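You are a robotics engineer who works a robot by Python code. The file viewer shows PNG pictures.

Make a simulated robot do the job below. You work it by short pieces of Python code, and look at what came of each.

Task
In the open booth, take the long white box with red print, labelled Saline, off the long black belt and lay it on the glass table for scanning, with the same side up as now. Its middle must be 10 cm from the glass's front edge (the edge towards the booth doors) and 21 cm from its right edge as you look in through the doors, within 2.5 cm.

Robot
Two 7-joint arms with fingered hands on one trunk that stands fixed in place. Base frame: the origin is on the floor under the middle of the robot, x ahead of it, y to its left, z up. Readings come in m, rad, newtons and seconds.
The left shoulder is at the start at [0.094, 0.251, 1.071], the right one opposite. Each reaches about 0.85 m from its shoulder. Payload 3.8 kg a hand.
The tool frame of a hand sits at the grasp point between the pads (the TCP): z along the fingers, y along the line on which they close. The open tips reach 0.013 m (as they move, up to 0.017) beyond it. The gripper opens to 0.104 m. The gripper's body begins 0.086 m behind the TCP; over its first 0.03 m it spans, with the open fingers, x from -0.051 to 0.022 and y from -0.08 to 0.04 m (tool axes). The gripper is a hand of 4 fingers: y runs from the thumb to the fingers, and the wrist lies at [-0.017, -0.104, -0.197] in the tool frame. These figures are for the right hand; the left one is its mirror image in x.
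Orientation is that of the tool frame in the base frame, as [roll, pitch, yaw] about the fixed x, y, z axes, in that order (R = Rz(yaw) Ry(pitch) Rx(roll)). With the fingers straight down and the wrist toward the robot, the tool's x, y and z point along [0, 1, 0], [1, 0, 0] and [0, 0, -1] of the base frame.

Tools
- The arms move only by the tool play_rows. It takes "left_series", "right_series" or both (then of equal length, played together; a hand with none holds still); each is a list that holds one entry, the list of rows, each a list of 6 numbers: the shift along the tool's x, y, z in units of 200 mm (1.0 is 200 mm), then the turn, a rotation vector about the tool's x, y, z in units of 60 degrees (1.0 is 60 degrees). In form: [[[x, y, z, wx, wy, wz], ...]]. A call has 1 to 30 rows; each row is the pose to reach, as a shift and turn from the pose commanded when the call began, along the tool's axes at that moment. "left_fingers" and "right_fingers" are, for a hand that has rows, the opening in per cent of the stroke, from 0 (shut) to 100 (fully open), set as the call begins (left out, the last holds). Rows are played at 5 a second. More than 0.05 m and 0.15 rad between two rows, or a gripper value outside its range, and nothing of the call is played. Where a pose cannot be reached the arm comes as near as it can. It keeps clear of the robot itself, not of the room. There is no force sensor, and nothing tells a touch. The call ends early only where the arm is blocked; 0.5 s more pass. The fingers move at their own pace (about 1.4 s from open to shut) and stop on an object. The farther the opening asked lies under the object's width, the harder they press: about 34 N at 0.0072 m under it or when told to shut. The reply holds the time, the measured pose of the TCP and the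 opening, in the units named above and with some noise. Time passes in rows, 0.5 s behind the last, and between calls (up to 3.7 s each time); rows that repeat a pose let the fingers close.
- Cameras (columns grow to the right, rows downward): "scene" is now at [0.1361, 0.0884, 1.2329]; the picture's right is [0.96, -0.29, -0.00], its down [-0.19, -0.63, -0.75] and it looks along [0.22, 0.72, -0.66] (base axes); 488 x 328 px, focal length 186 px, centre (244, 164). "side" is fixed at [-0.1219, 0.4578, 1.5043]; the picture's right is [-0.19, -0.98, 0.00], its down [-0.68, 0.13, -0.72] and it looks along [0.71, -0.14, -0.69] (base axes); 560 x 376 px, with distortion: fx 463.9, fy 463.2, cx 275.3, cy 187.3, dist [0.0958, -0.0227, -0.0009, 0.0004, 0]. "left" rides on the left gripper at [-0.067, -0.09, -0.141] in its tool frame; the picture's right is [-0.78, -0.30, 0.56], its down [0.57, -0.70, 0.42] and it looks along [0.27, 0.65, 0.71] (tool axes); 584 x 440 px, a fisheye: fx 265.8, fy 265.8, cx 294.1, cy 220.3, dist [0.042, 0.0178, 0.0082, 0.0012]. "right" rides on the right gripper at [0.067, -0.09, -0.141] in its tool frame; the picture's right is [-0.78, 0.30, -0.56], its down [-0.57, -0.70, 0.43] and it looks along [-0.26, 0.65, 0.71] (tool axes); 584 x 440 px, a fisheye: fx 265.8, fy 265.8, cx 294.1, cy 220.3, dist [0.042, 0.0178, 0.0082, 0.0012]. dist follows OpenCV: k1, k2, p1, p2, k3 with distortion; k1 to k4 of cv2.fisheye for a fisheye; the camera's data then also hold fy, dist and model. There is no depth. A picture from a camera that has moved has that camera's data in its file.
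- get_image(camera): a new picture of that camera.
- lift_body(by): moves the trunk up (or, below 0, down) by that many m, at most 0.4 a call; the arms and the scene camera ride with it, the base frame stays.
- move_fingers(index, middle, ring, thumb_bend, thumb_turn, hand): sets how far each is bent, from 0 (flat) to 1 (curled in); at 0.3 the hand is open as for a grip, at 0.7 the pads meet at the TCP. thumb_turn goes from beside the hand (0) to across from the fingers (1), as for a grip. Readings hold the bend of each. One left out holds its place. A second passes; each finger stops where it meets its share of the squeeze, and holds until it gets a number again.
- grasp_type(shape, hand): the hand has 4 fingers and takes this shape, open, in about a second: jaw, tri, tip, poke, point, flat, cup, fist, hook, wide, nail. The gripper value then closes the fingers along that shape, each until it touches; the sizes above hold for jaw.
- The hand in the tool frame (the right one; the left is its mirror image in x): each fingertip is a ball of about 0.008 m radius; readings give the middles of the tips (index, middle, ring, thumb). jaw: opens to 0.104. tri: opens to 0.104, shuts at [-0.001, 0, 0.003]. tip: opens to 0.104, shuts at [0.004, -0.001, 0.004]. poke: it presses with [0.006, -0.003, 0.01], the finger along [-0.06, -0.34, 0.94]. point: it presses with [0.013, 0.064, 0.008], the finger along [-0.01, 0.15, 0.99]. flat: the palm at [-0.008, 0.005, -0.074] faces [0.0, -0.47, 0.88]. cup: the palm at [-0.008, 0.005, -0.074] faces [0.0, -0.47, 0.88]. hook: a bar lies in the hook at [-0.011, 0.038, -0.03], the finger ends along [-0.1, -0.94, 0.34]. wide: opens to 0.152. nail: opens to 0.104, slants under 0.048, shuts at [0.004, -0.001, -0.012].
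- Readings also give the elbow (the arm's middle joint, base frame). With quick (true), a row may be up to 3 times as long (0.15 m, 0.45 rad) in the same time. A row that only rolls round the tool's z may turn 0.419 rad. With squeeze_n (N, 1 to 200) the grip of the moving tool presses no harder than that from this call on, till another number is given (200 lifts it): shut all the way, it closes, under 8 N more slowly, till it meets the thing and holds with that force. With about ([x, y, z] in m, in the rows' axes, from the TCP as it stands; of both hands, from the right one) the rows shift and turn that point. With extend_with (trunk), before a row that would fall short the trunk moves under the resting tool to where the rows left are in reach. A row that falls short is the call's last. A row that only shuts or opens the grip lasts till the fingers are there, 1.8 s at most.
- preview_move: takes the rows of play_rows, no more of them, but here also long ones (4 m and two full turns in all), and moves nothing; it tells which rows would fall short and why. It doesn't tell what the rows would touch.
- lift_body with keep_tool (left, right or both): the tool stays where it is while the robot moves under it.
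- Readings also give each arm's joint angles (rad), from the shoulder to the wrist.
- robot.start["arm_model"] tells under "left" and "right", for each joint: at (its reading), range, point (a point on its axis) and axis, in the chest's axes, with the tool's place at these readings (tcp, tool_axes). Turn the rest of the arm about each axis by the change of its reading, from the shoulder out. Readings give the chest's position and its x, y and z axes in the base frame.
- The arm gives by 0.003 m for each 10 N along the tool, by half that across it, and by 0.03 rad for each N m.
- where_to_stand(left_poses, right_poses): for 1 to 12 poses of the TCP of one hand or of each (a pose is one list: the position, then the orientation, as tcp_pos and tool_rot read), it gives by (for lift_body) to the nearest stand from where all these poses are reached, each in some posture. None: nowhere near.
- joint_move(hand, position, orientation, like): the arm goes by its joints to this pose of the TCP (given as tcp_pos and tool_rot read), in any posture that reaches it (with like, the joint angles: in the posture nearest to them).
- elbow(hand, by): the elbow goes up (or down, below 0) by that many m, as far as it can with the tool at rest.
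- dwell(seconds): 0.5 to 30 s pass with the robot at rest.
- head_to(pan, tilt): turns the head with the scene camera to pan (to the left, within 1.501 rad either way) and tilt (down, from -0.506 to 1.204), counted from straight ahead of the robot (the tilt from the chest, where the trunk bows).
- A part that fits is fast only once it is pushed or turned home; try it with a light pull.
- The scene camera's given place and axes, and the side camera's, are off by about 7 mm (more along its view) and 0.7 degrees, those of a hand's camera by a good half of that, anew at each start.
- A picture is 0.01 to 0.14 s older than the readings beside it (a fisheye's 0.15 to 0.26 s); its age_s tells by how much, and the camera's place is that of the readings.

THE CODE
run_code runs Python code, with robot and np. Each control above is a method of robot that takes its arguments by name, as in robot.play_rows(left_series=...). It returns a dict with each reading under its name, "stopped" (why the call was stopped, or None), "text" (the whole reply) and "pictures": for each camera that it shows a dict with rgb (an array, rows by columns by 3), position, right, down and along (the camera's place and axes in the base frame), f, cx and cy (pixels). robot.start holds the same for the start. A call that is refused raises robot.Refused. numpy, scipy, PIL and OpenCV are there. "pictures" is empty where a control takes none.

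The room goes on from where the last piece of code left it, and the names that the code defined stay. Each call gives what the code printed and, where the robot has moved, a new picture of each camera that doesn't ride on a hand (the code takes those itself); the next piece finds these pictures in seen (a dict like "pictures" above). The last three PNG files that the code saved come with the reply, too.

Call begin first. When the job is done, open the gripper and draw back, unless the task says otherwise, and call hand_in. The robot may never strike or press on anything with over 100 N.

Request:
begin()

```text
The code runs in /workdir/runs/start0.
clock: 0.0
left_tcp_pos: [0.3706, 0.4693, 0.9904]
left_tool_rot: [-3.139, 0.001, 1.571]
left_finger_gap: 0.1038
left_shape: jaw
left_bend: [0.3, 0.3, 0.3, 0.3, 0.98]
left_fingertips: [[-0.0125, 0.0588, 0.0029], [0.0117, 0.0601, 0.0042], [0.0353, 0.0605, -0.0003], [-0.001, -0.0603, 0.0005]]
left_joint angles: [0.124, 1.1, 0.948, 2.29, 1.407, -1.92, 0.335]
left_elbow: [0.101, 0.5507, 0.9429]
right_tcp_pos: [0.5405, 0.0177, 1.0964]
right_tool_rot: [-3.139, 0.002, 1.57]
right_finger_gap: 0.1035
right_shape: jaw
right_bend: [0.3, 0.3, 0.3, 0.3, 0.98]
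right_fingertips: [[0.0117, 0.0589, 0.0029], [-0.0112, 0.0598, 0.0035], [-0.0348, 0.0589, -0.0007], [0.0004, -0.0597, 0.001]]
right_joint angles: [2.25, 0.201, -1.442, 1.593, -1.735, 1.667, -1.768]
right_elbow: [0.3756, -0.2849, 1.2212]
trunk travel left (down, up): [-0.225, 0.531]
chest position: [0.0783, 0.0008, 1.0744]
chest axes: [[0.9797, 0.0001, -0.2004], [-0.0004, 1.0, -0.0015], [0.2004, 0.0015, 0.9797]]
head pan, tilt: [1.274, 0.717]
at 0 s; pictures: scene, side
```

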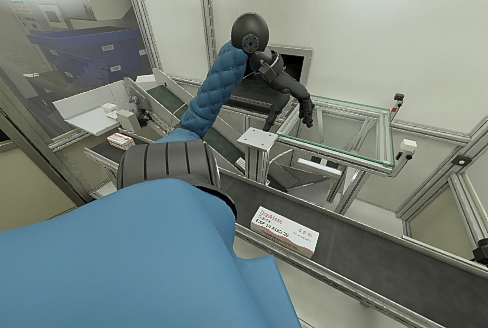

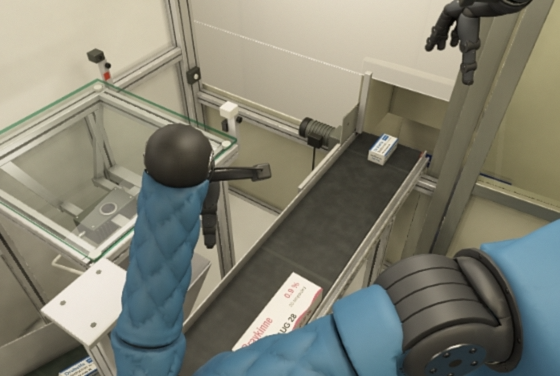

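```python
import numpy as np, cv2
from PIL import Image
print(robot.start.keys())
print(robot.start['text'])
for k,v in robot.start['pictures'].items():
    print(k,{a:b for a,b in v.items() if a!='rgb'})
print(robot.start['arm_model'])
def save(p,name,s=2):
    im=Image.fromarray(np.asarray(p['rgb']).astype(np.uint8))
    im=im.resize((im.width*s,im.height*s),Image.LANCZOS); im.save(name)
save(robot.start['pictures']['scene'],'scene.png',3)
r=robot.get_image(camera='left'); save(r['pictures']['left'],'left.png',2); print({a:b for a,b in r['pictures']['left'].items() if a!='rgb'})
r=robot.get_image(camera='right'); save(r['pictures']['right'],'right.png',2)
```

```text
dict_keys(['stopped', 'text', 'clock', 'left_tcp_pos', 'left_tool_rot', 'left_finger_gap', 'left_shape', 'left_bend', 'left_fingertips', 'left_joint angles', 'left_elbow', 'right_tcp_pos', 'right_tool_rot', 'right_finger_gap', 'right_shape', 'right_bend', 'right_fingertips', 'right_joint angles', 'right_elbow', 'trunk travel left (down, up)', 'chest position', 'chest axes', 'head pan, tilt', 'pictures', 'arm_model'])
clock: 0.0
left_tcp_pos: [0.3706, 0.4693, 0.9904]
left_tool_rot: [-3.139, 0.001, 1.571]
left_finger_gap: 0.1038
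left_shape: jaw
left_bend: [0.3, 0.3, 0.3, 0.3, 0.98]
left_fingertips: [[-0.0125, 0.0588, 0.0029], [0.0117, 0.0601, 0.0042], [0.0353, 0.0605, -0.0003], [-0.001, -0.0603, 0.0005]]
left_joint angles: [0.124, 1.1, 0.948, 2.29, 1.407, -1.92, 0.335]
left_elbow: [0.101, 0.5507, 0.9429]
right_tcp_pos: [0.5405, 0.0177, 1.0964]
right_tool_rot: [-3.139, 0.002, 1.57]
right_finger_gap: 0.1035
right_shape: jaw
right_bend: [0.3, 0.3, 0.3, 0.3, 0.98]
right_fingertips: [[0.0117, 0.0589, 0.0029], [-0.0112, 0.0598, 0.0035], [-0.0348, 0.0589, -0.0007], [0.0004, -0.0597, 0.001]]
right_joint angles: [2.25, 0.201, -1.442, 1.593, -1.735, 1.667, -1.768]
right_elbow: [0.3756, -0.2849, 1.2212]
trunk travel left (down, up): [-0.225, 0.531]
chest position: [0.0783, 0.0008, 1.0744]
chest axes: [[0.9797, 0.0001, -0.2004], [-0.0004, 1.0, -0.0015], [0.2004, 0.0015, 0.9797]]
head pan, tilt: [1.274, 0.717]
scene {'position': array([0.1361, 0.0884, 1.2329]), 'right': array([ 0.9566, -0.2913, -0.0029]), 'down': array([-0.194 , -0.6294, -0.7525]), 'along': array([ 0.2174,  0.7204, -0.6586]), 'f': 186.5, 'cx': 244.0, 'cy': 164.0, 'age_s': 0.022}
right {'position': array([0.4511, 0.0857, 1.2367]), 'right': array([ 0.2971, -0.7749,  0.5578]), 'down': array([-0.7022, -0.5733, -0.4223]), 'along': array([ 0.647 , -0.2662, -0.7145]), 'f': 265.8, 'cx': 294.1, 'cy': 220.3, 'fy': 265.8, 'dist': array([0.042 , 0.0178, 0.0082, 0.0012]), 'model': 'fisheye', 'age_s': 0.23}
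left {'position': array([0.2814, 0.4004, 1.1297]), 'right': array([-0.2963, -0.7775, -0.5546]), 'down': array([-0.703 ,  0.5706, -0.4244]), 'along': array([ 0.6465,  0.2642, -0.7158]), 'f': 265.8, 'cx': 294.1, 'cy': 220.3, 'fy': 265.8, 'dist': array([0.042 , 0.0178, 0.0082, 0.0012]), 'model': 'fisheye', 'age_s': 0.224}
side {'position': array([-0.1219,  0.4578,  1.5043]), 'right': array([-0.1917, -0.9815,  0.    ]), 'down': array([-0.6806,  0.1329, -0.7205]), 'along': array([ 0.7072, -0.1381, -0.6934]), 'f': 463.9, 'cx': 275.3, 'cy': 187.3, 'fy': 463.2, 'dist': array([ 0.0958, -0.0227, -0.0009,  0.0004,  0.    ]), 'model': 'radial', 'age_s': 0.051}
{'left': {'at': [0.12357, 1.09991, 0.94824, 2.28917, 1.40691, -1.92039, 0.33475], 'range': [[-1.15192, 2.96706], [-0.40143, 2.56563], [-2.56563, 2.56563], [0.03491, 2.51327], [-2.86234, 2.86234], [-2.00713, 2.00713], [-3.00197, 3.00197]], 'point': [[0.016, 0.18, 0.0006], [0.016, 0.2491, 0.0007], [0.0215, 0.3353, -0.0427], [0.0488, 0.5474, -0.1205], [0.0909, 0.5449, -0.0301], [0.1574, 0.4822, 0.1504], [0.1987, 0.4823, 0.1141]], 'axis': [[0.0003, -1.0, -0.0015], [0.9919, 0.0001, 0.1267], [-0.0572, -0.8918, 0.4488], [0.8717, -0.2637, -0.4129], [-0.3287, 0.3102, -0.8921], [-0.2162, -0.9442, -0.2486], [-0.7512, -0.0018, 0.6601]], 'slides': [False, False, False, False, False, False, False], 'tcp': [0.2995, 0.4658, -0.021], 'tool_axes': [[-0.0007, 1.0, 0.002], [0.9793, 0.0003, 0.2026], [0.2026, 0.0021, -0.9793]]}, 'right': {'at': [2.24903, 0.20124, -1.44234, 1.59401, -1.73398, 1.66749, -1.76715], 'range': [[-1.15192, 2.96706], [-0.40143, 2.56563], [-2.56563, 2.56563], [0.03491, 2.51327], [-2.86234, 2.86234], [-2.00713, 2.00713], [-3.00197, 3.00197]], 'point': [[0.0161, -0.1832, 0.0001], [0.0161, -0.2522, 0.0], [0.0897, -0.2717, 0.0597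], [0.2636, -0.2882, 0.2057], [0.2914, -0.2005, 0.2442], [0.3026, -0.003, 0.287], [0.3439, -0.003, 0.2507]], 'axis': [[0.0003, -1.0, -0.0015], [0.6302, 0.0013, -0.7764], [0.7608, -0.2006, 0.6172], [-0.6449, -0.1268, 0.7537], [0.0552, 0.9758, 0.2114], [-0.6474, 0.1962, -0.7365], [0.7513, 0.0015, -0.66]], 'slides': [False, False, False, False, False, False, False], 'tcp': [0.4447, 0.0141, 0.1157], 'tool_axes': [[-0.0005, 1.0, 0.0018], [0.9792, 0.0001, 0.2028], [0.2028, 0.0019, -0.9792]]}}
{'position': array([0.2814, 0.4004, 1.1297]), 'right': array([-0.2963, -0.7775, -0.5546]), 'down': array([-0.703 ,  0.5706, -0.4244]), 'along': array([ 0.6465,  0.2642, -0.7158]), 'f': 265.8, 'cx': 294.1, 'cy': 220.3, 'fy': 265.8, 'dist': array([0.042 , 0.0178, 0.0082, 0.0012]), 'model': 'fisheye', 'age_s': 0.224}
at 0 s; pictures: scene.png, left.png, right.png
```

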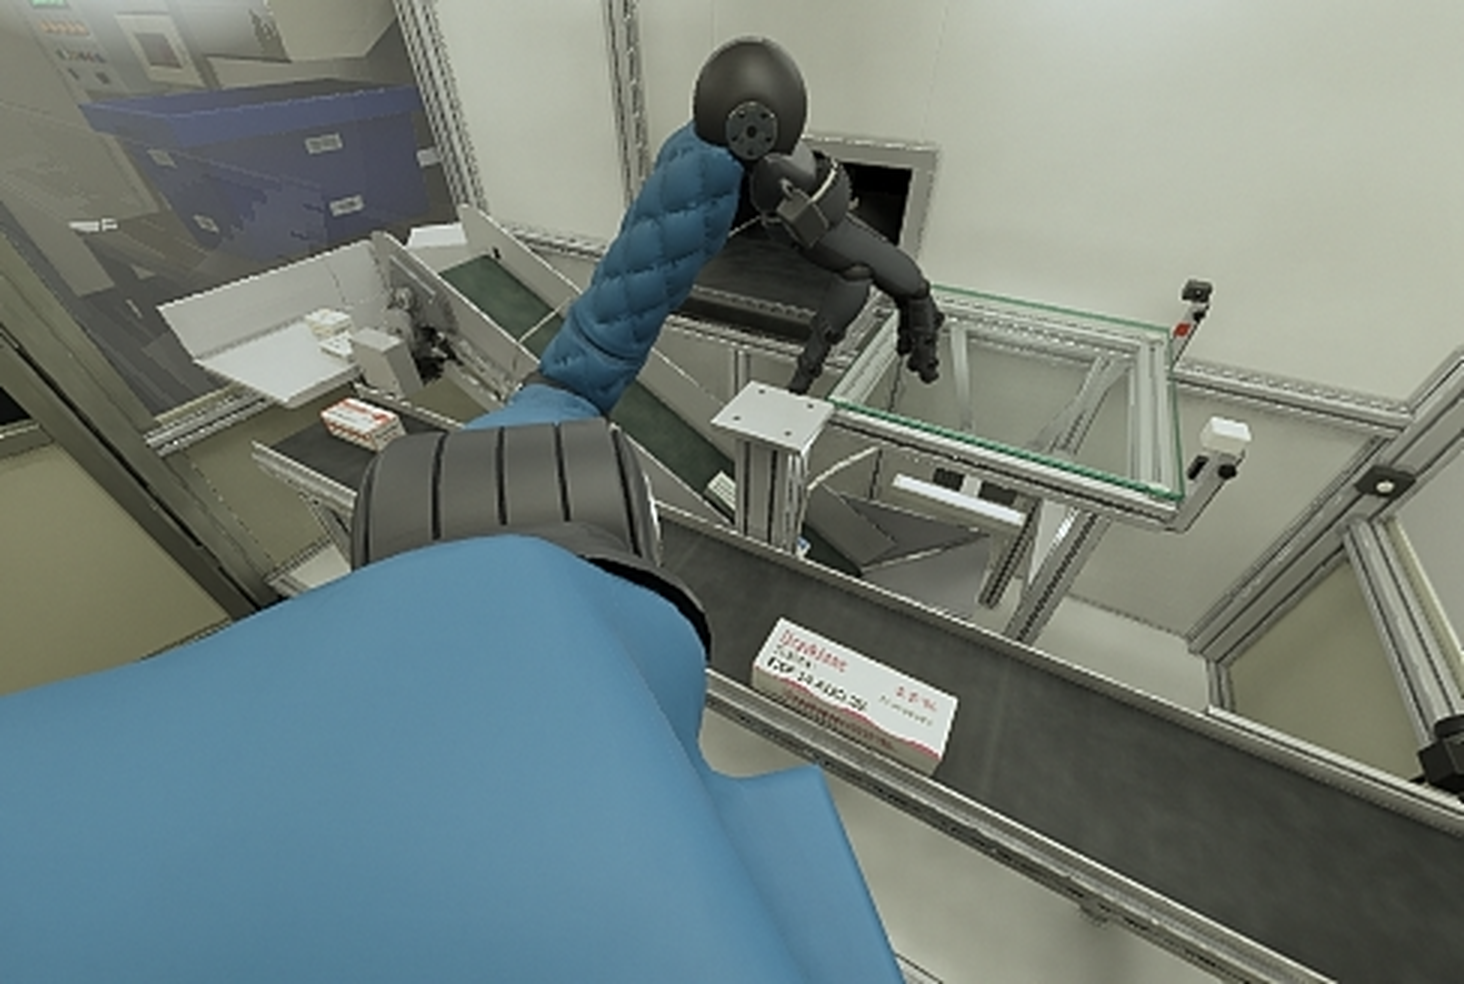

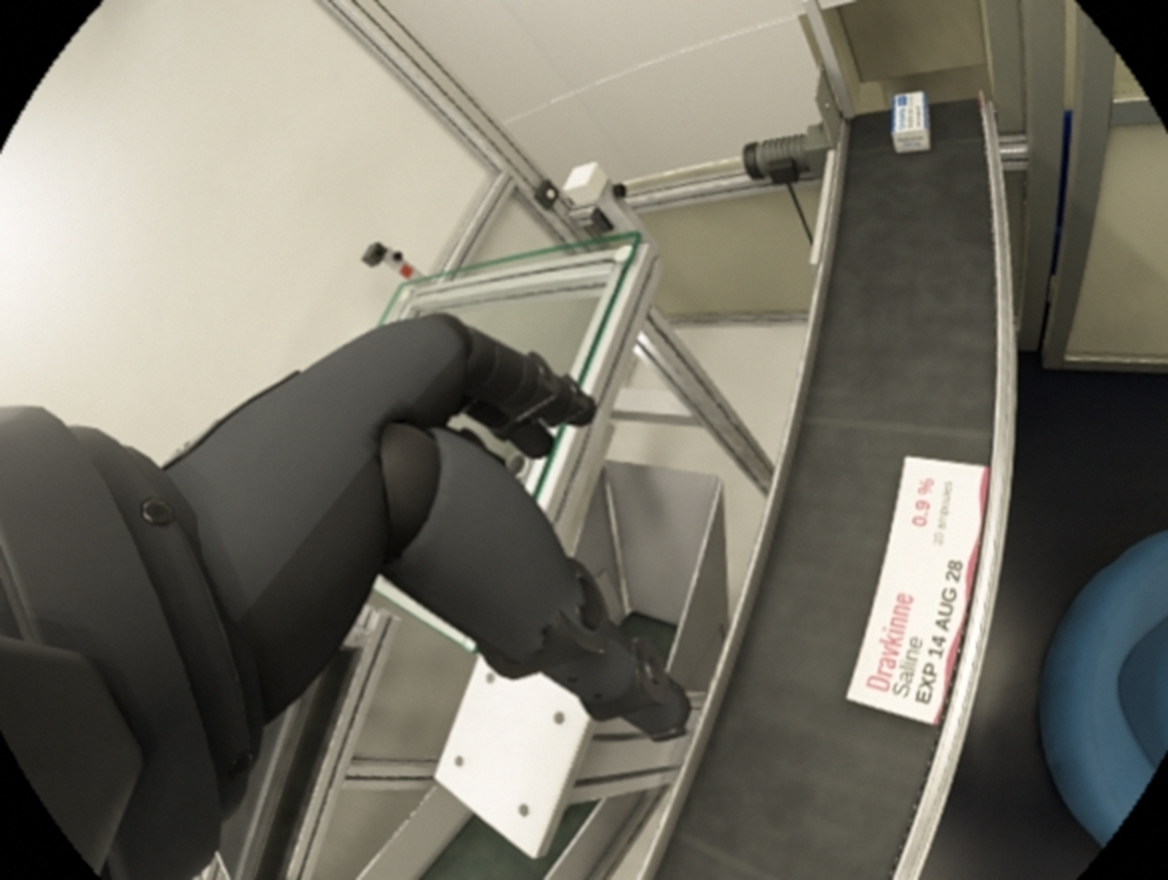

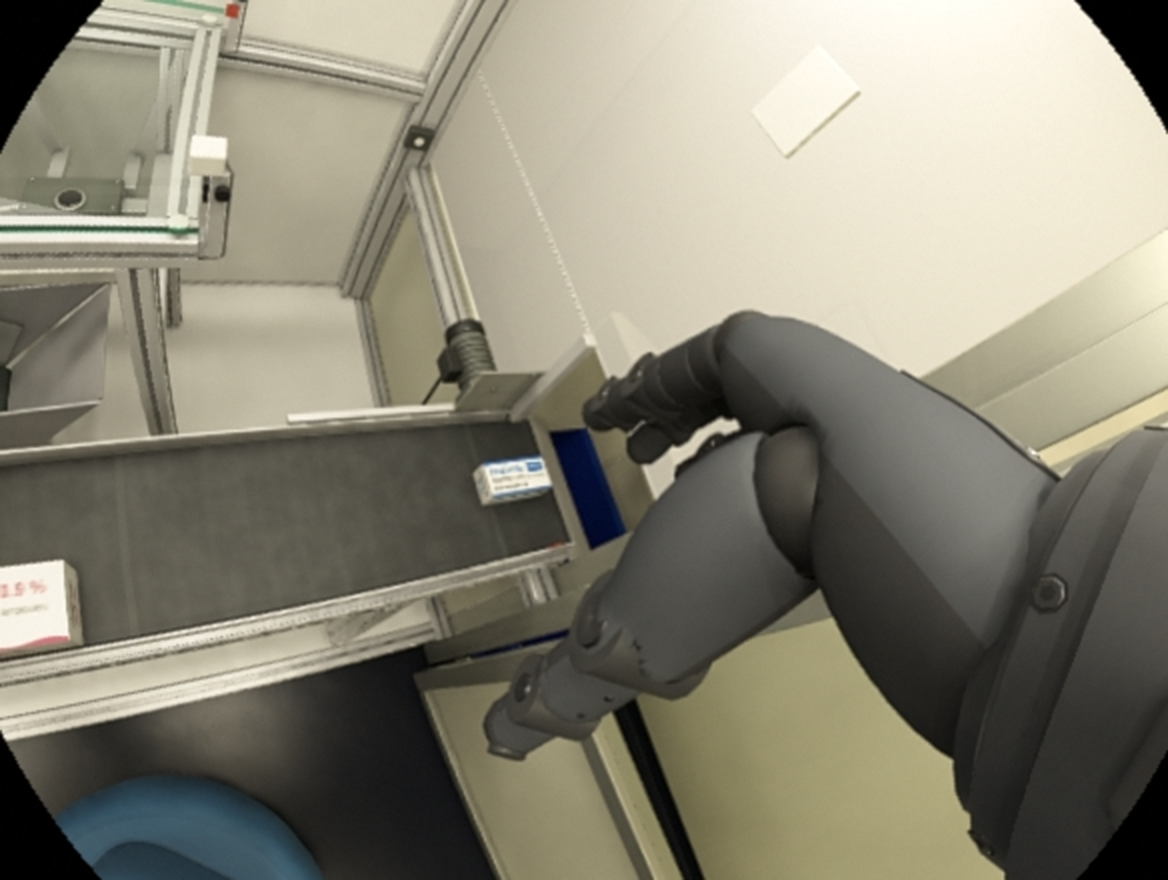

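```python
from scipy.spatial.transform import Rotation as Rot
from scipy.optimize import least_squares
P0=dict(robot.start['pictures'])
def camR(p): return np.array([p['right'],p['down'],p['along']],float).T
def K(p): return np.array([[p['f'],0,p['cx']],[0,p.get('fy',p['f']),p['cy']],[0,0,1.]])
def ray(p,u,v):
    pt=np.array([[[u,v]]],float)
    m=p.get('model')
    if m=='fisheye': x=cv2.fisheye.undistortPoints(pt,K(p),np.array(p['dist'],float))[0,0]
    elif m=='radial': x=cv2.undistortPoints(pt,K(p),np.array(p['dist'],float))[0,0]
    else: x=np.array([(u-p['cx'])/p['f'],(v-p['cy'])/p['f']])
    d=camR(p)@np.array([x[0],x[1],1.]); return np.array(p['position'],float),d/np.linalg.norm(d)
def proj(p,X):
    X=np.atleast_2d(np.array(X,float)); c=(X-np.array(p['position']))@camR(p)
    m=p.get('model')
    if m=='fisheye':
        r=np.hypot(c[:,0],c[:,1]); th=np.arctan2(r,c[:,2]); k=p['dist']
        td=th*(1+k[0]*th**2+k[1]*th**4+k[2]*th**6+k[3]*th**8)
        s=td/np.maximum(r,1e-9)
        return np.stack([p['f']*c[:,0]*s+p['cx'],p['fy']*c[:,1]*s+p['cy']],1)
    if m=='radial':
        return cv2.projectPoints(c.reshape(-1,1,3),np.zeros(3),np.zeros(3),K(p),np.array(p['dist'],float))[0].reshape(-1,2)
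    return np.stack([p['f']*c[:,0]/c[:,2]+p['cx'],p['f']*c[:,1]/c[:,2]+p['cy']],1)
def tri(obs):
    A=np.zeros((3,3));b=np.zeros(3)
    for p,u,v in obs:
        o,d=ray(p,u,v);M=np.eye(3)-np.outer(d,d);A+=M;b+=M@o
    X=np.linalg.solve(A,b)
    return X,[np.round(proj(p,X)[0]-[u,v],1).tolist() for p,u,v in obs]
def onz(p,u,v,z):
    o,d=ray(p,u,v); return o+d*(z-o[2])/d[2]
def crop(p,name,u0,v0,u1,v1,s=6,pts=None):
    im=np.asarray(p['rgb']).astype(np.uint8)[v0:v1,u0:u1]
    im=cv2.resize(im,None,fx=s,fy=s,interpolation=cv2.INTER_CUBIC).copy()
    step=10 if s>=6 else 20
    for u in range((u0//step+1)*step,u1,step):
        x=int((u-u0+0.5)*s); cv2.line(im,(x,0),(x,8),(255,255,0),1); cv2.putText(im,str(u),(x-12,20),0,0.4,(255,0,255),1)
    for v in range((v0//step+1)*step,v1,step):
        y=int((v-v0+0.5)*s); cv2.line(im,(0,y),(8,y),(255,255,0),1); cv2.putText(im,str(v),(10,y+4),0,0.4,(255,0,255),1)
    if pts is not None:
        for q in proj(p,pts):
            cv2.drawMarker(im,(int((q[0]-u0+0.5)*s),int((q[1]-v0+0.5)*s)),(255,0,0),cv2.MARKER_CROSS,12,1)
    Image.fromarray(im).save(name)
S,L,R_,D=P0['scene'],P0['left'],P0['right'],P0['side']
def c3(x,y): return ((x+.5)/3-.5,(y+.5)/3-.5)
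def c2(x,y): return ((x+.5)/2-.5,(y+.5)/2-.5)
print('box far-left',tri([(S,*c3(780,617)),(L,*c2(847,697))]))
print('box far-right',tri([(S,*c3(958,698)),(L,*c2(905,457)),(R_,*c2(65,560)),(D,293,272)]))
print('box near-right',tri([(S,*c3(942,758)),(L,*c2(990,467)),(D,323,289)]))
print('box near-left',tri([(S,*c3(754,664)),(L,*c2(937,724))]))
print('glass FR',tri([(S,*c3(1183,499)),(L,*c2(640,234)),(R_,*c2(196,230)),(D,238,141)]))
print('glass BR',tri([(S,*c3(1170,330)),(L,*c2(402,285)),(D,98,80)]))
print('glass FL',tri([(S,*c3(829,401)),(L,*c2(474,650)),(D,88,262)]))
save(D,'side.png',3)
```

```text
box far-left (array([0.30819049, 0.45283953, 0.68949313]), [[1.4, 0.1], [0.2, 3.1]])
box far-right (array([0.45669732, 0.30577728, 0.67424559]), [[1.9, 1.1], [-0.2, 1.3], [-2.1, -0.7], [0.0, 0.3]])
box near-right (array([0.39928113, 0.25644272, 0.68401721]), [[1.0, 0.2], [0.9, 2.1], [-0.5, -0.6]])
box near-left (array([0.25833087, 0.40389533, 0.68795286]), [[1.1, 0.2], [0.2, 2.5]])
glass FR (array([0.73769372, 0.37851461, 0.8275796 ]), [[1.3, -0.2], [-0.9, 0.7], [-0.6, 1.0], [0.2, 0.2]])
glass BR (array([1.08268885, 0.71356739, 0.82217843]), [[0.2, 0.4], [-1.0, 0.8], [0.9, -0.4]])
glass FL (array([0.45790211, 0.68996892, 0.81177075]), [[-0.0, 1.0], [-3.0, 0.7], [1.1, -0.6]])
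at 0 s; pictures: side.png
```

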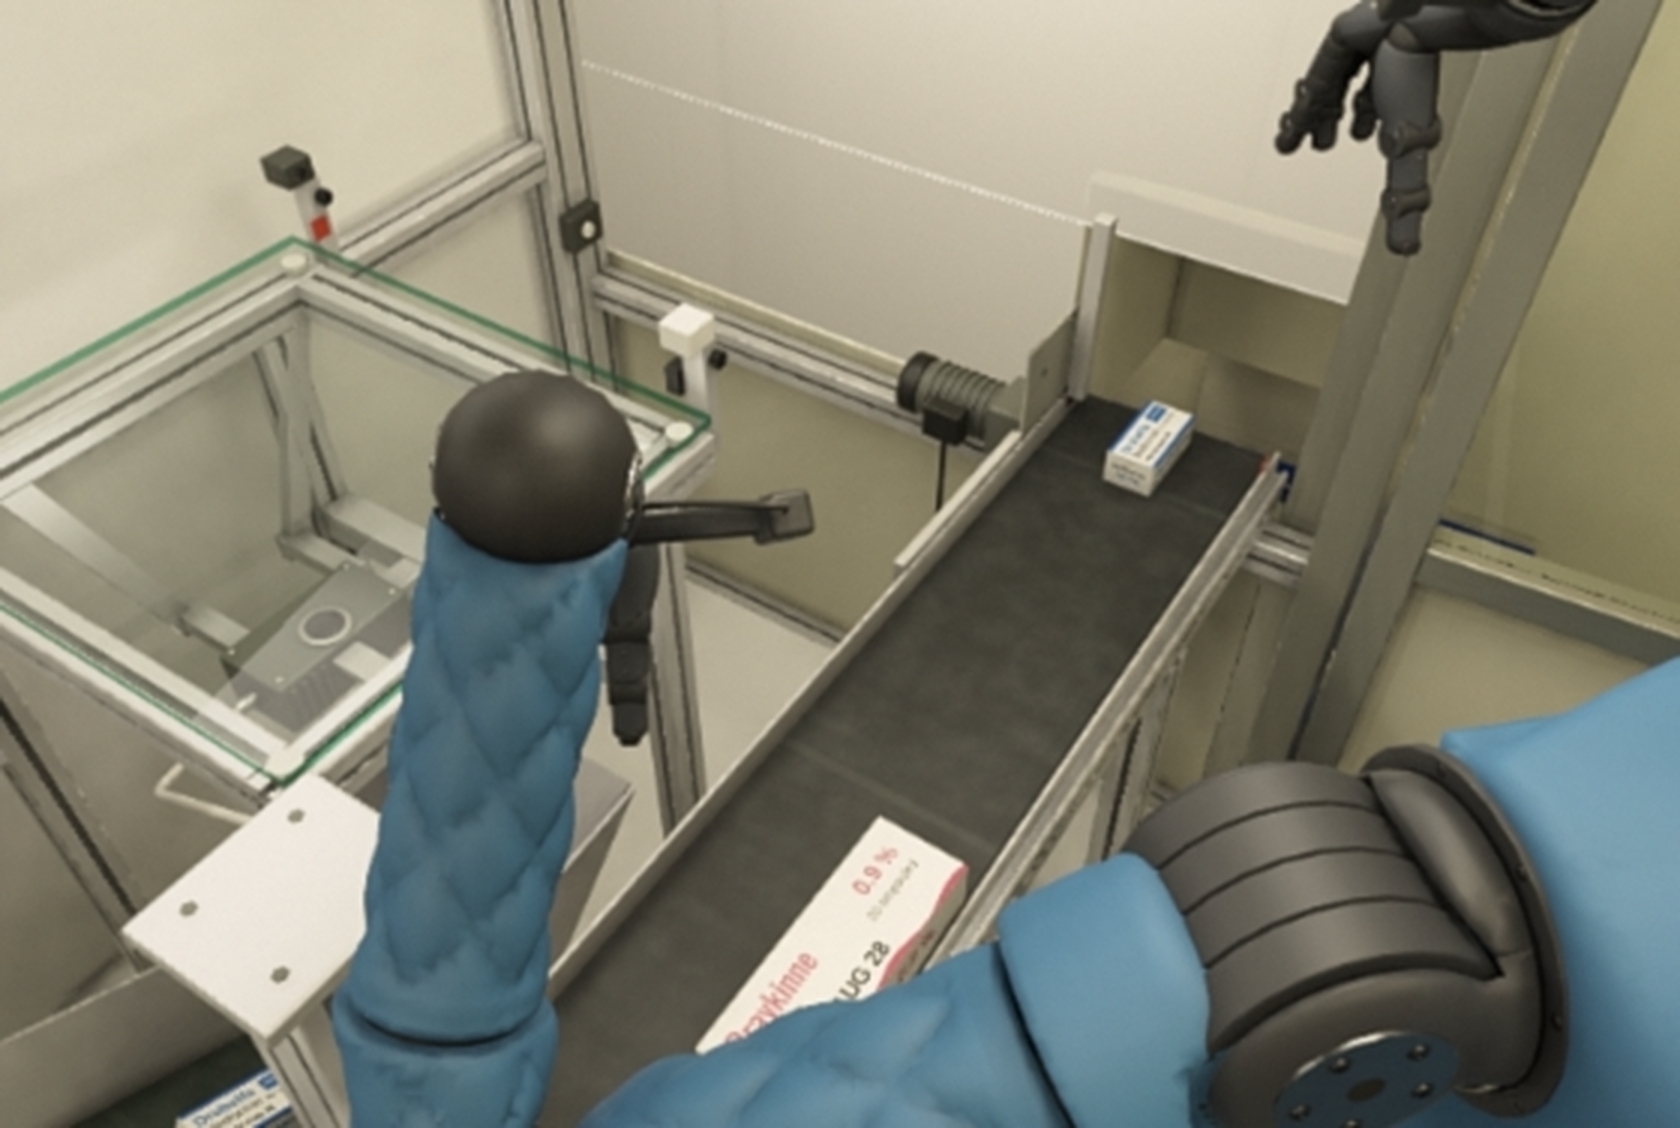

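```python
r=robot.head_to(pan=0.7,tilt=0.75); print(r['text'])
S1=robot.get_image(camera='scene')['pictures']['scene']; save(S1,'s1.png',3)
r=robot.head_to(pan=0.7,tilt=0.0)
S2=robot.get_image(camera='scene')['pictures']['scene']; save(S2,'s2.png',2)
r=robot.head_to(pan=0.75,tilt=1.1)
S3=robot.get_image(camera='scene')['pictures']['scene']; save(S3,'s3.png',3)
```

```text
clock: 1.4
left_tcp_pos: [0.3708, 0.4688, 0.9901]
left_tool_rot: [-3.139, 0.001, 1.571]
left_finger_gap: 0.1038
left_shape: jaw
left_bend: [0.3, 0.3, 0.3, 0.3, 0.98]
left_fingertips: [[-0.0125, 0.0588, 0.0029], [0.0117, 0.0601, 0.0042], [0.0353, 0.0605, -0.0003], [-0.001, -0.0603, 0.0005]]
left_joint angles: [0.124, 1.1, 0.948, 2.29, 1.407, -1.92, 0.337]
left_elbow: [0.1039, 0.5482, 0.9455]
right_tcp_pos: [0.5402, 0.0173, 1.096]
right_tool_rot: [-3.139, 0.002, 1.57]
right_finger_gap: 0.1035
right_shape: jaw
right_bend: [0.3, 0.3, 0.3, 0.3, 0.98]
right_fingertips: [[0.0117, 0.0589, 0.0029], [-0.0112, 0.0598, 0.0035], [-0.0348, 0.0589, -0.0007], [0.0004, -0.0597, 0.001]]
right_joint angles: [2.25, 0.202, -1.442, 1.595, -1.733, 1.669, -1.768]
right_elbow: [0.3756, -0.2849, 1.2212]
trunk travel left (down, up): [-0.225, 0.531]
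chest position: [0.0783, 0.0008, 1.0744]
chest axes: [[0.9797, -0.0003, -0.2005], [0.0, 1.0, -0.0015], [0.2005, 0.0014, 0.9797]]
head pan, tilt: [0.7, 0.75]
at 5 s; pictures: scene, side, s1.png, s2.png, s3.png
```

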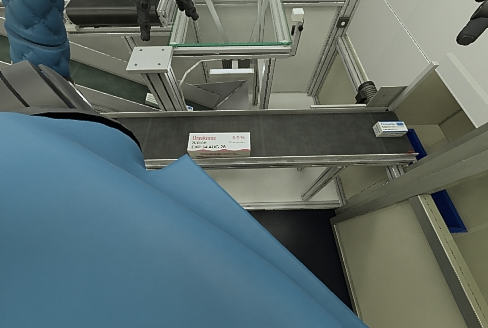

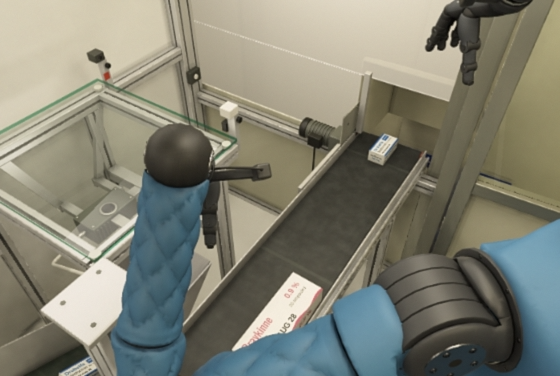

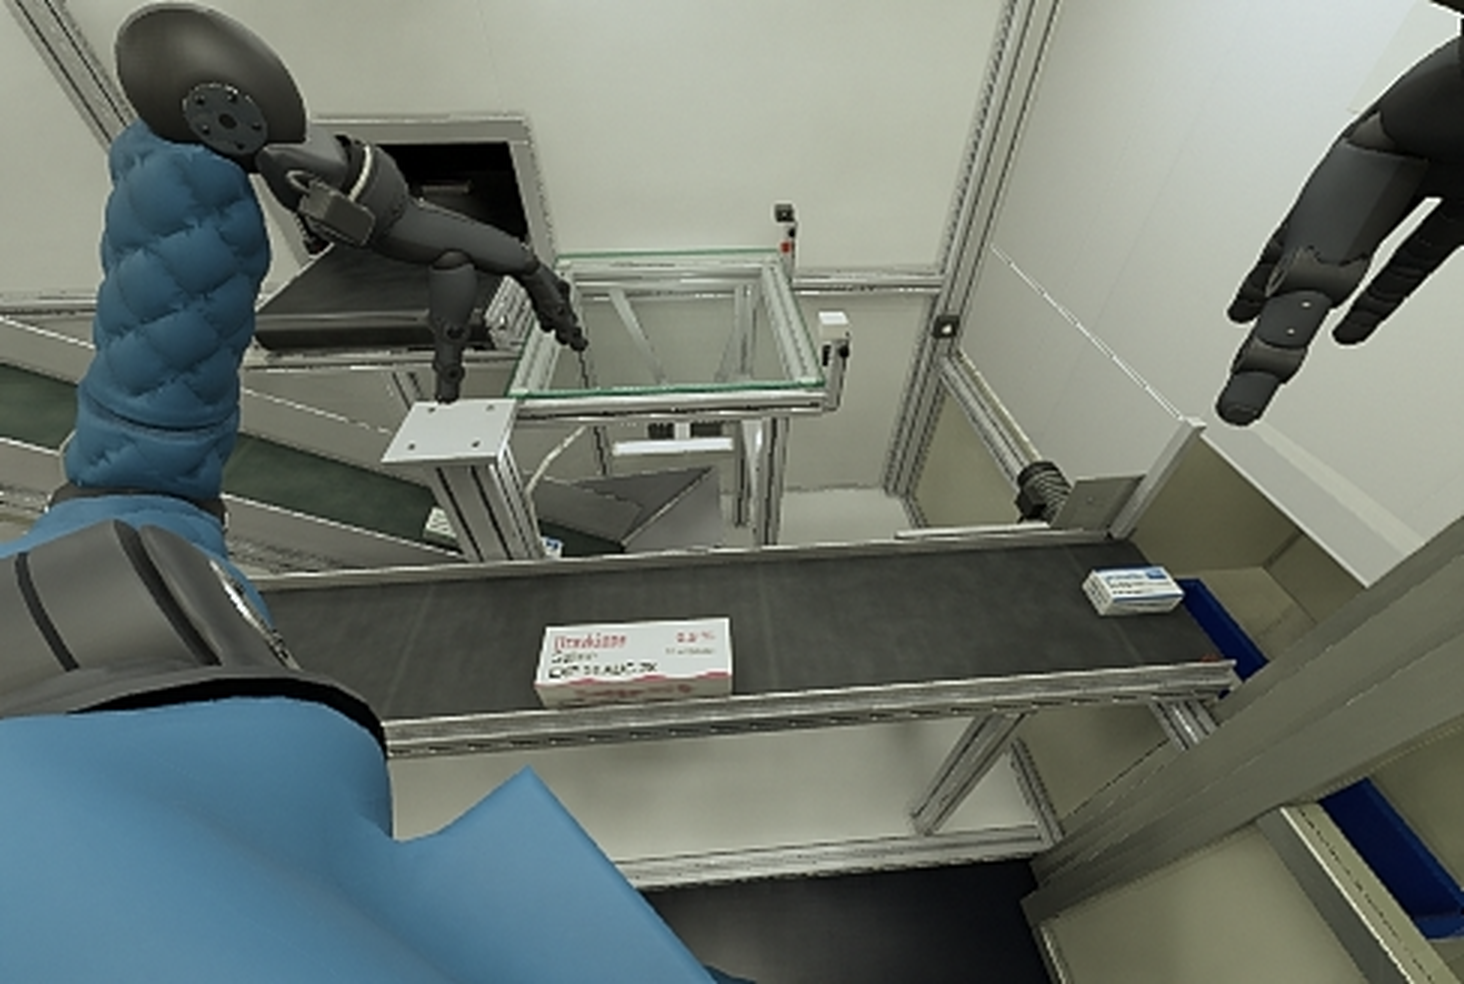

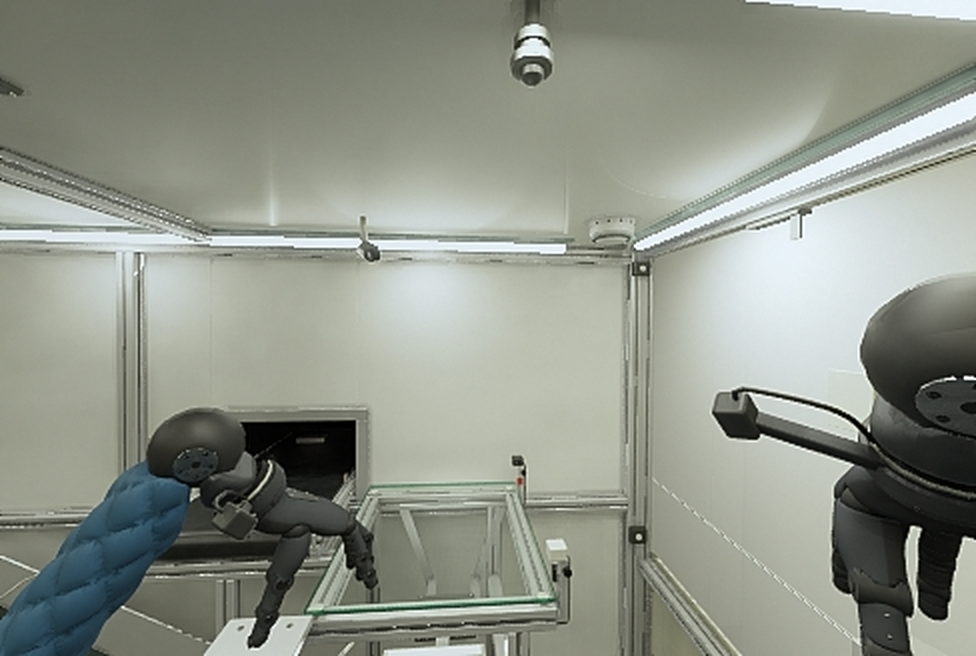

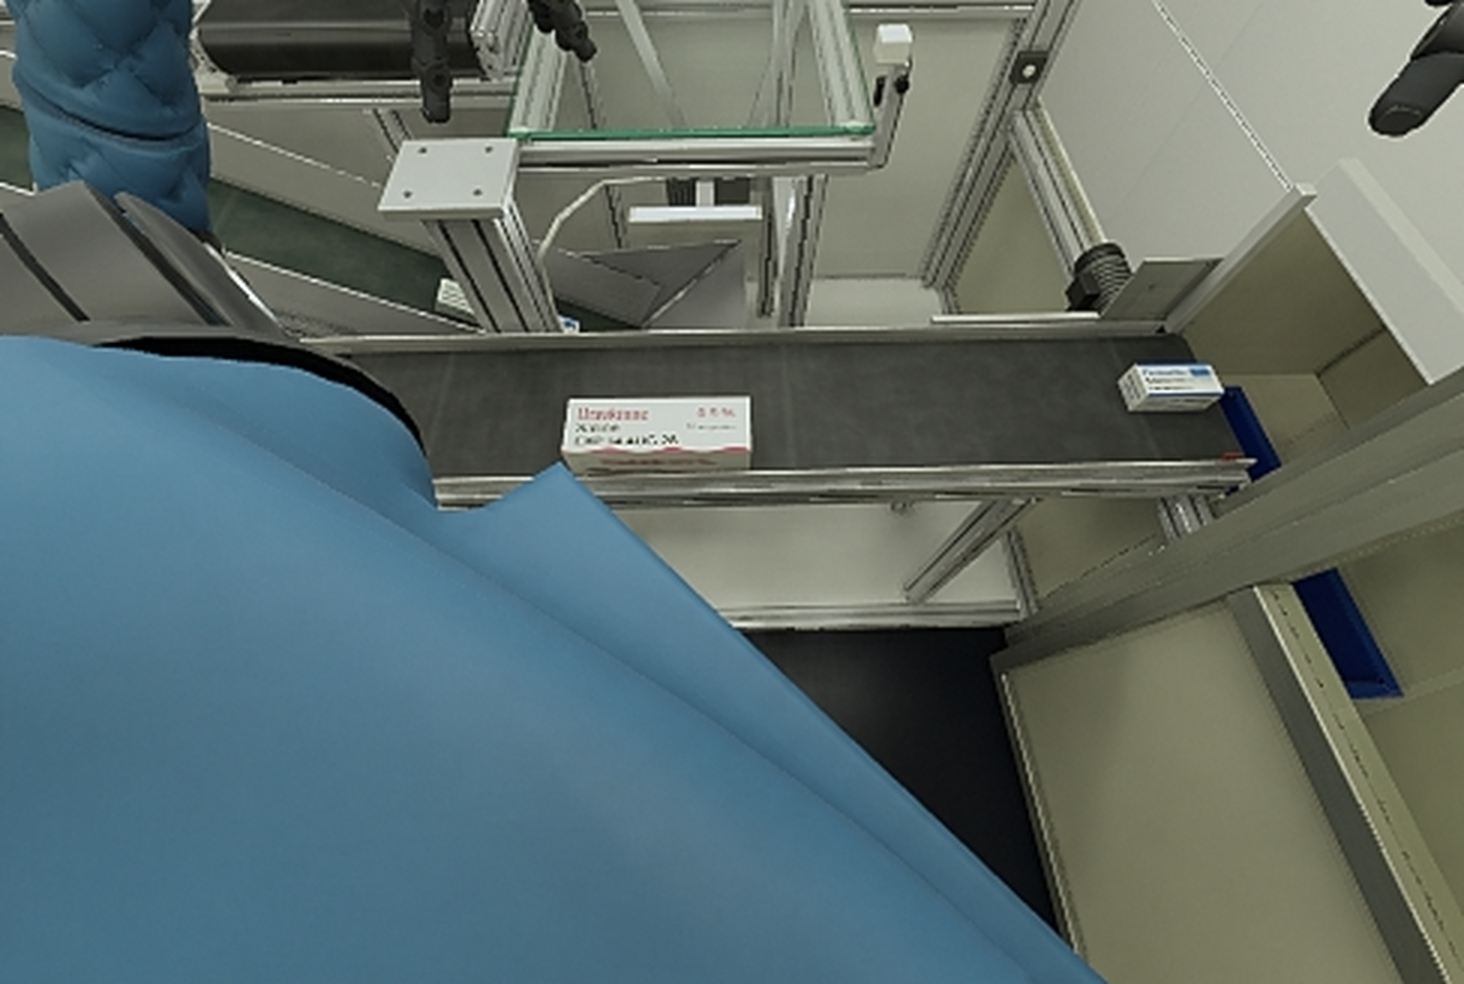

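```python
print('ped near-left',tri([(S,*c3(711,422)),(L,*c2(540,858)),(D,*c3(268,1036)),(S3,*c3(379,208))]))
print('ped far-left',tri([(S,*c3(751,380)),(L,*c2(435,775)),(D,*c3(123,931)),(S3,*c3(404,139))]))
print('ped far-right',tri([(S,*c3(835,404)),(D,*c3(313,774)),(S3,*c3(518,139))]))
crop(S1,'a.png',160,110,280,180,10)
crop(L,'b.png',400,200,530,380,6)
crop(R_,'c.png',0,210,140,380,6)
```

```text
ped near-left (array([0.28559912, 0.66807483, 0.82351929]), [[0.9, 1.4], [-5.2, 0.3], [1.8, -1.6], [-1.9, 0.8]])
ped far-left (array([0.36767761, 0.75203344, 0.8232075 ]), [[0.9, 1.6], [-3.3, 0.8], [0.5, -2.7], [-1.7, 0.6]])
ped far-right (array([0.45653511, 0.66262746, 0.82302646]), [[0.8, 1.2], [-0.6, -2.0], [-1.8, -0.1]])
at 5 s; pictures: a.png, b.png, c.png
```

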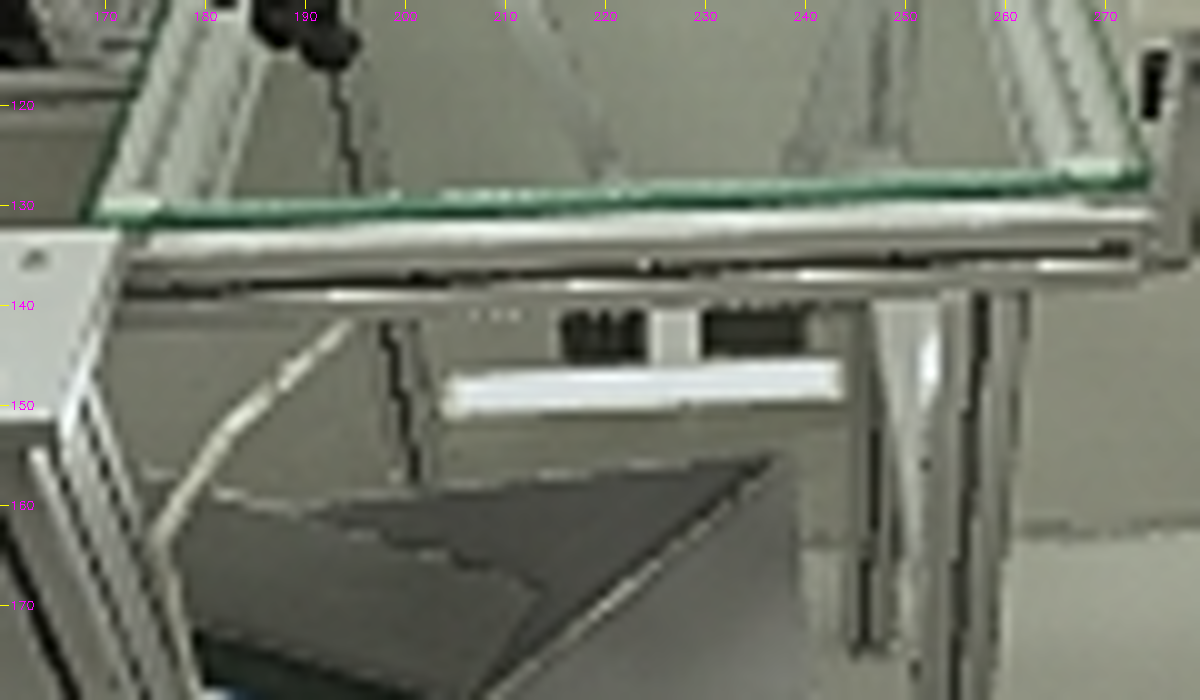

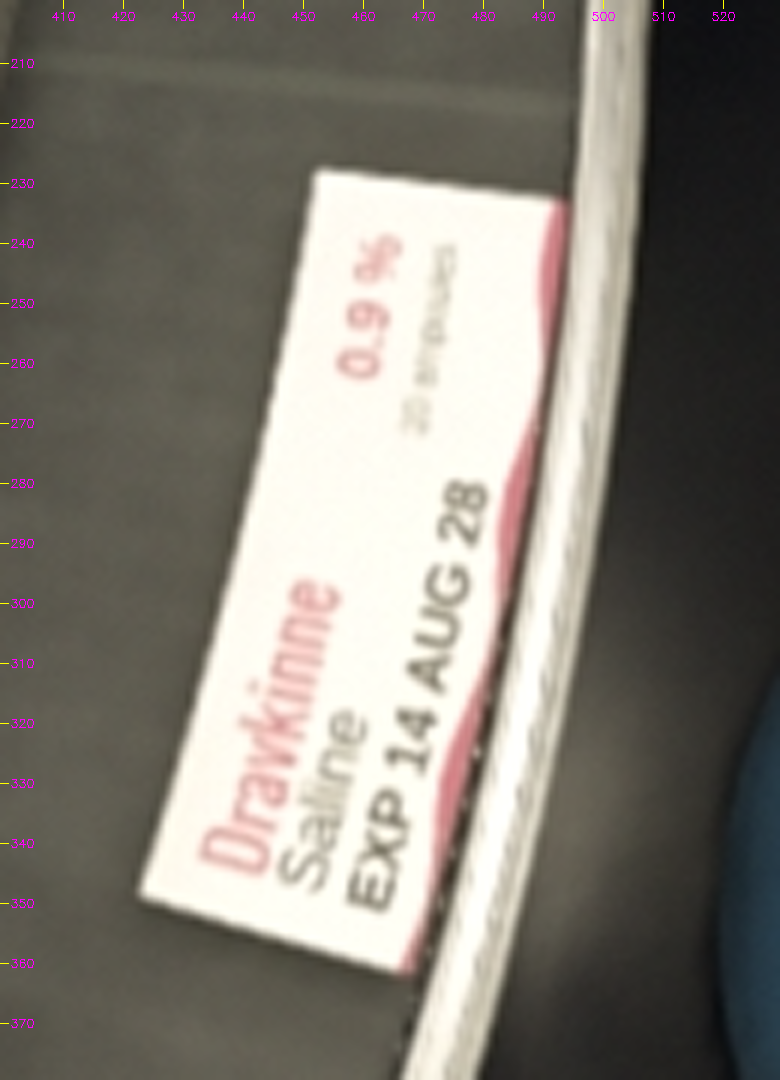

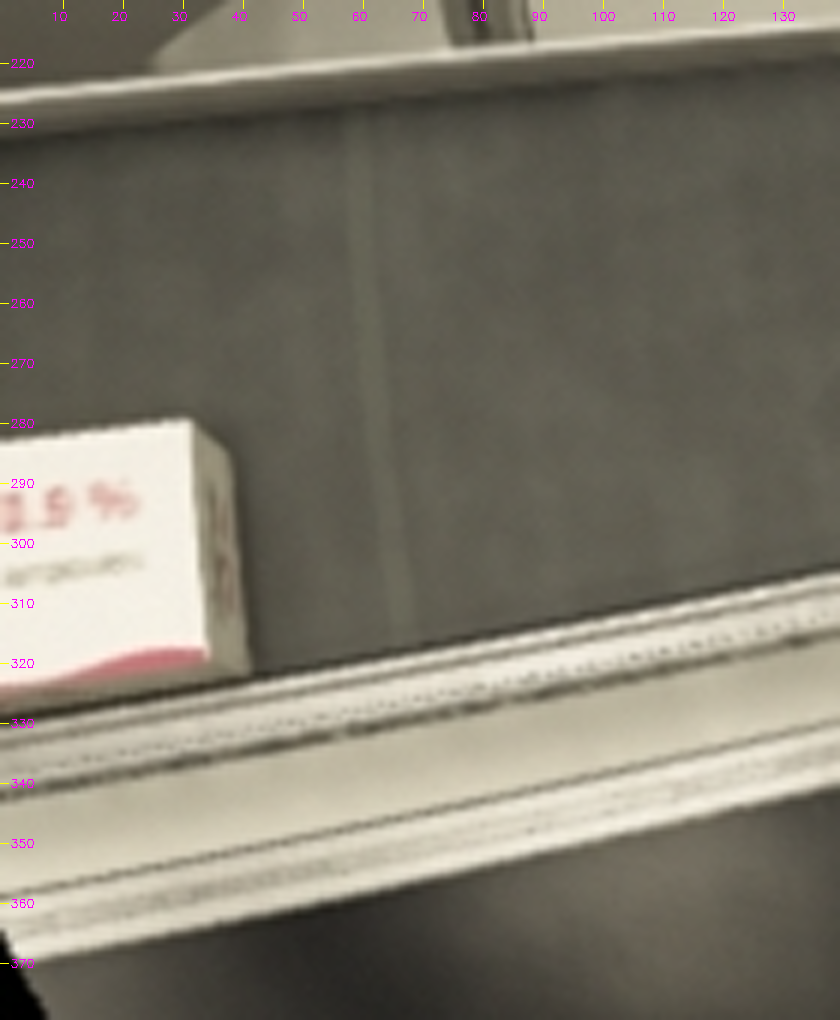

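```python
last=r
def state():
    global last
    last=robot.get_image(camera='left'); return last
def pose(r,h='left'):
    return np.array(r[h+'_tcp_pos'],float),Rot.from_euler('xyz',r[h+'_tool_rot'])
def Rdown(yawdeg,tilt=0):
    # yawdeg: direction of the tool y in the base; tilt>0 leans the fingers (tool z) forward
    a=np.radians(yawdeg); y=np.array([np.cos(a),np.sin(a),0]); z=np.array([0,0,-1.]); x=np.cross(y,z)
    return Rot.from_matrix(np.array([x,y,z]).T)*Rot.from_rotvec([-np.radians(tilt),0,0])
def mkrows(p0,R0,wps,step=0.025,astep=0.1):
    rows=[];pa,Ra=p0,R0
    for pb,Rb in wps:
        pb=np.array(pb,float); rv=(Ra.inv()*Rb).as_rotvec()
        n=int(max(1,np.ceil(np.linalg.norm(pb-pa)/step),np.ceil(np.linalg.norm(rv)/astep)))
        for i in range(1,n+1):
            p=pa+(pb-pa)*i/n; Rr=Ra*Rot.from_rotvec(rv*i/n)
            rows.append([float(v) for v in np.r_[R0.inv().apply(p-p0)/0.2,(R0.inv()*Rr).as_rotvec()/np.radians(60)]])
        pa,Ra=pb,Rb
    return rows
def brief(r,h='left'):
    print('stopped',r['stopped'],'| tcp',r[h+'_tcp_pos'],'rot',r[h+'_tool_rot'],'gap',r[h+'_finger_gap'],'\n q',r[h+'_joint angles'],'elbow',r[h+'_elbow'],'chest',r['chest position'])
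r=state(); print(r.keys())
p0,R0=pose(last)
print(Rdown(44).as_euler('xyz'))
rows=mkrows(p0,R0,[([0.38,0.40,0.92],Rdown(44)),([0.355,0.355,0.80],Rdown(44)),([0.355,0.355,0.66],Rdown(44))],0.04,0.14)
print(len(rows)); print(robot.preview_move(left_series=[rows])['text'])
rows=mkrows(p0,R0,[([0.38,0.40,0.92],Rdown(44)),([0.665,0.60,0.92],Rdown(44)),([0.665,0.60,0.85],Rdown(44))],0.04,0.14)
print(len(rows)); print(robot.preview_move(left_series=[rows])['text'])
e=list(Rdown(44).as_euler('xyz'))
print(robot.where_to_stand(left_poses=[[0.355,0.355,0.66]+e,[0.355,0.355,0.92]+e,[0.665,0.60,0.92]+e,[0.665,0.60,0.85]+e])['text'])
```

```text
dict_keys(['stopped', 'text', 'taken', 'pictures'])
Traceback (most recent call last):
  File "code5", line 25, in <module>
    p0,R0=pose(last)
          ~~~~^^^^^^
  File "code5", line 7, in pose
    return np.array(r[h+'_tcp_pos'],float),Rot.from_euler('xyz',r[h+'_tool_rot'])
                    ~^^^^^^^^^^^^^^
KeyError: 'left_tcp_pos'
at 5 s; pictures: none, as the robot has not moved
```

```python
def state():
    global last
    last=robot.dwell(seconds=0.5); return last
r=state(); brief(r)
p0,R0=pose(last)
print(Rdown(44).as_euler('xyz'))
rows=mkrows(p0,R0,[([0.38,0.40,0.92],Rdown(44)),([0.355,0.355,0.80],Rdown(44)),([0.355,0.355,0.66],Rdown(44))],0.04,0.14)
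print(len(rows)); print(robot.preview_move(left_series=[rows])['text'])
rows=mkrows(p0,R0,[([0.38,0.40,0.92],Rdown(44)),([0.665,0.60,0.92],Rdown(44)),([0.665,0.60,0.85],Rdown(44))],0.04,0.14)
print(len(rows)); print(robot.preview_move(left_series=[rows])['text'])
e=[float(x) for x in Rdown(44).as_euler('xyz')]
print(robot.where_to_stand(left_poses=[[0.355,0.355,0.66]+e,[0.355,0.355,0.92]+e,[0.665,0.60,0.92]+e,[0.665,0.60,0.85]+e])['text'])
```

```text
stopped None | tcp [0.3708, 0.4688, 0.9901] rot [-3.139, 0.001, 1.571] gap 0.1038 
 q [0.124, 1.1, 0.948, 2.29, 1.407, -1.92, 0.337] elbow [0.1039, 0.5482, 0.9455] chest [0.0783, 0.0008, 1.0744]
[3.14159265 0.         2.3387412 ]
14
left hand would fall short: row 4, 5, 6, 7, 8, 9, 10, 11, 12, 13, 14 (row 4: joint 4 at its end (1 is at the shoulder); short by 0.013 m and 0.105 rad; another posture of the arm reaches the last pose; with extend_with the robot looks for a place from which the rows are in reach)
left fingertips at the last pose, as now bent (base frame): [[0.405, 0.387, 0.659], [0.39, 0.404, 0.658], [0.373, 0.421, 0.662], [0.311, 0.313, 0.66]]
17
left hand would fall short: row 4, 5, 6 (row 4: joint 4 at its end (1 is at the shoulder); short by 0.013 m and 0.105 rad; another posture of the arm reaches the last pose; with extend_with the robot looks for a place from which the rows are in reach)
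left fingertips at the last pose, as now bent (base frame): [[0.715, 0.632, 0.85], [0.7, 0.649, 0.849], [0.683, 0.666, 0.853], [0.621, 0.557, 0.851]]
by: None
at 5 s; pictures: scene, side
```

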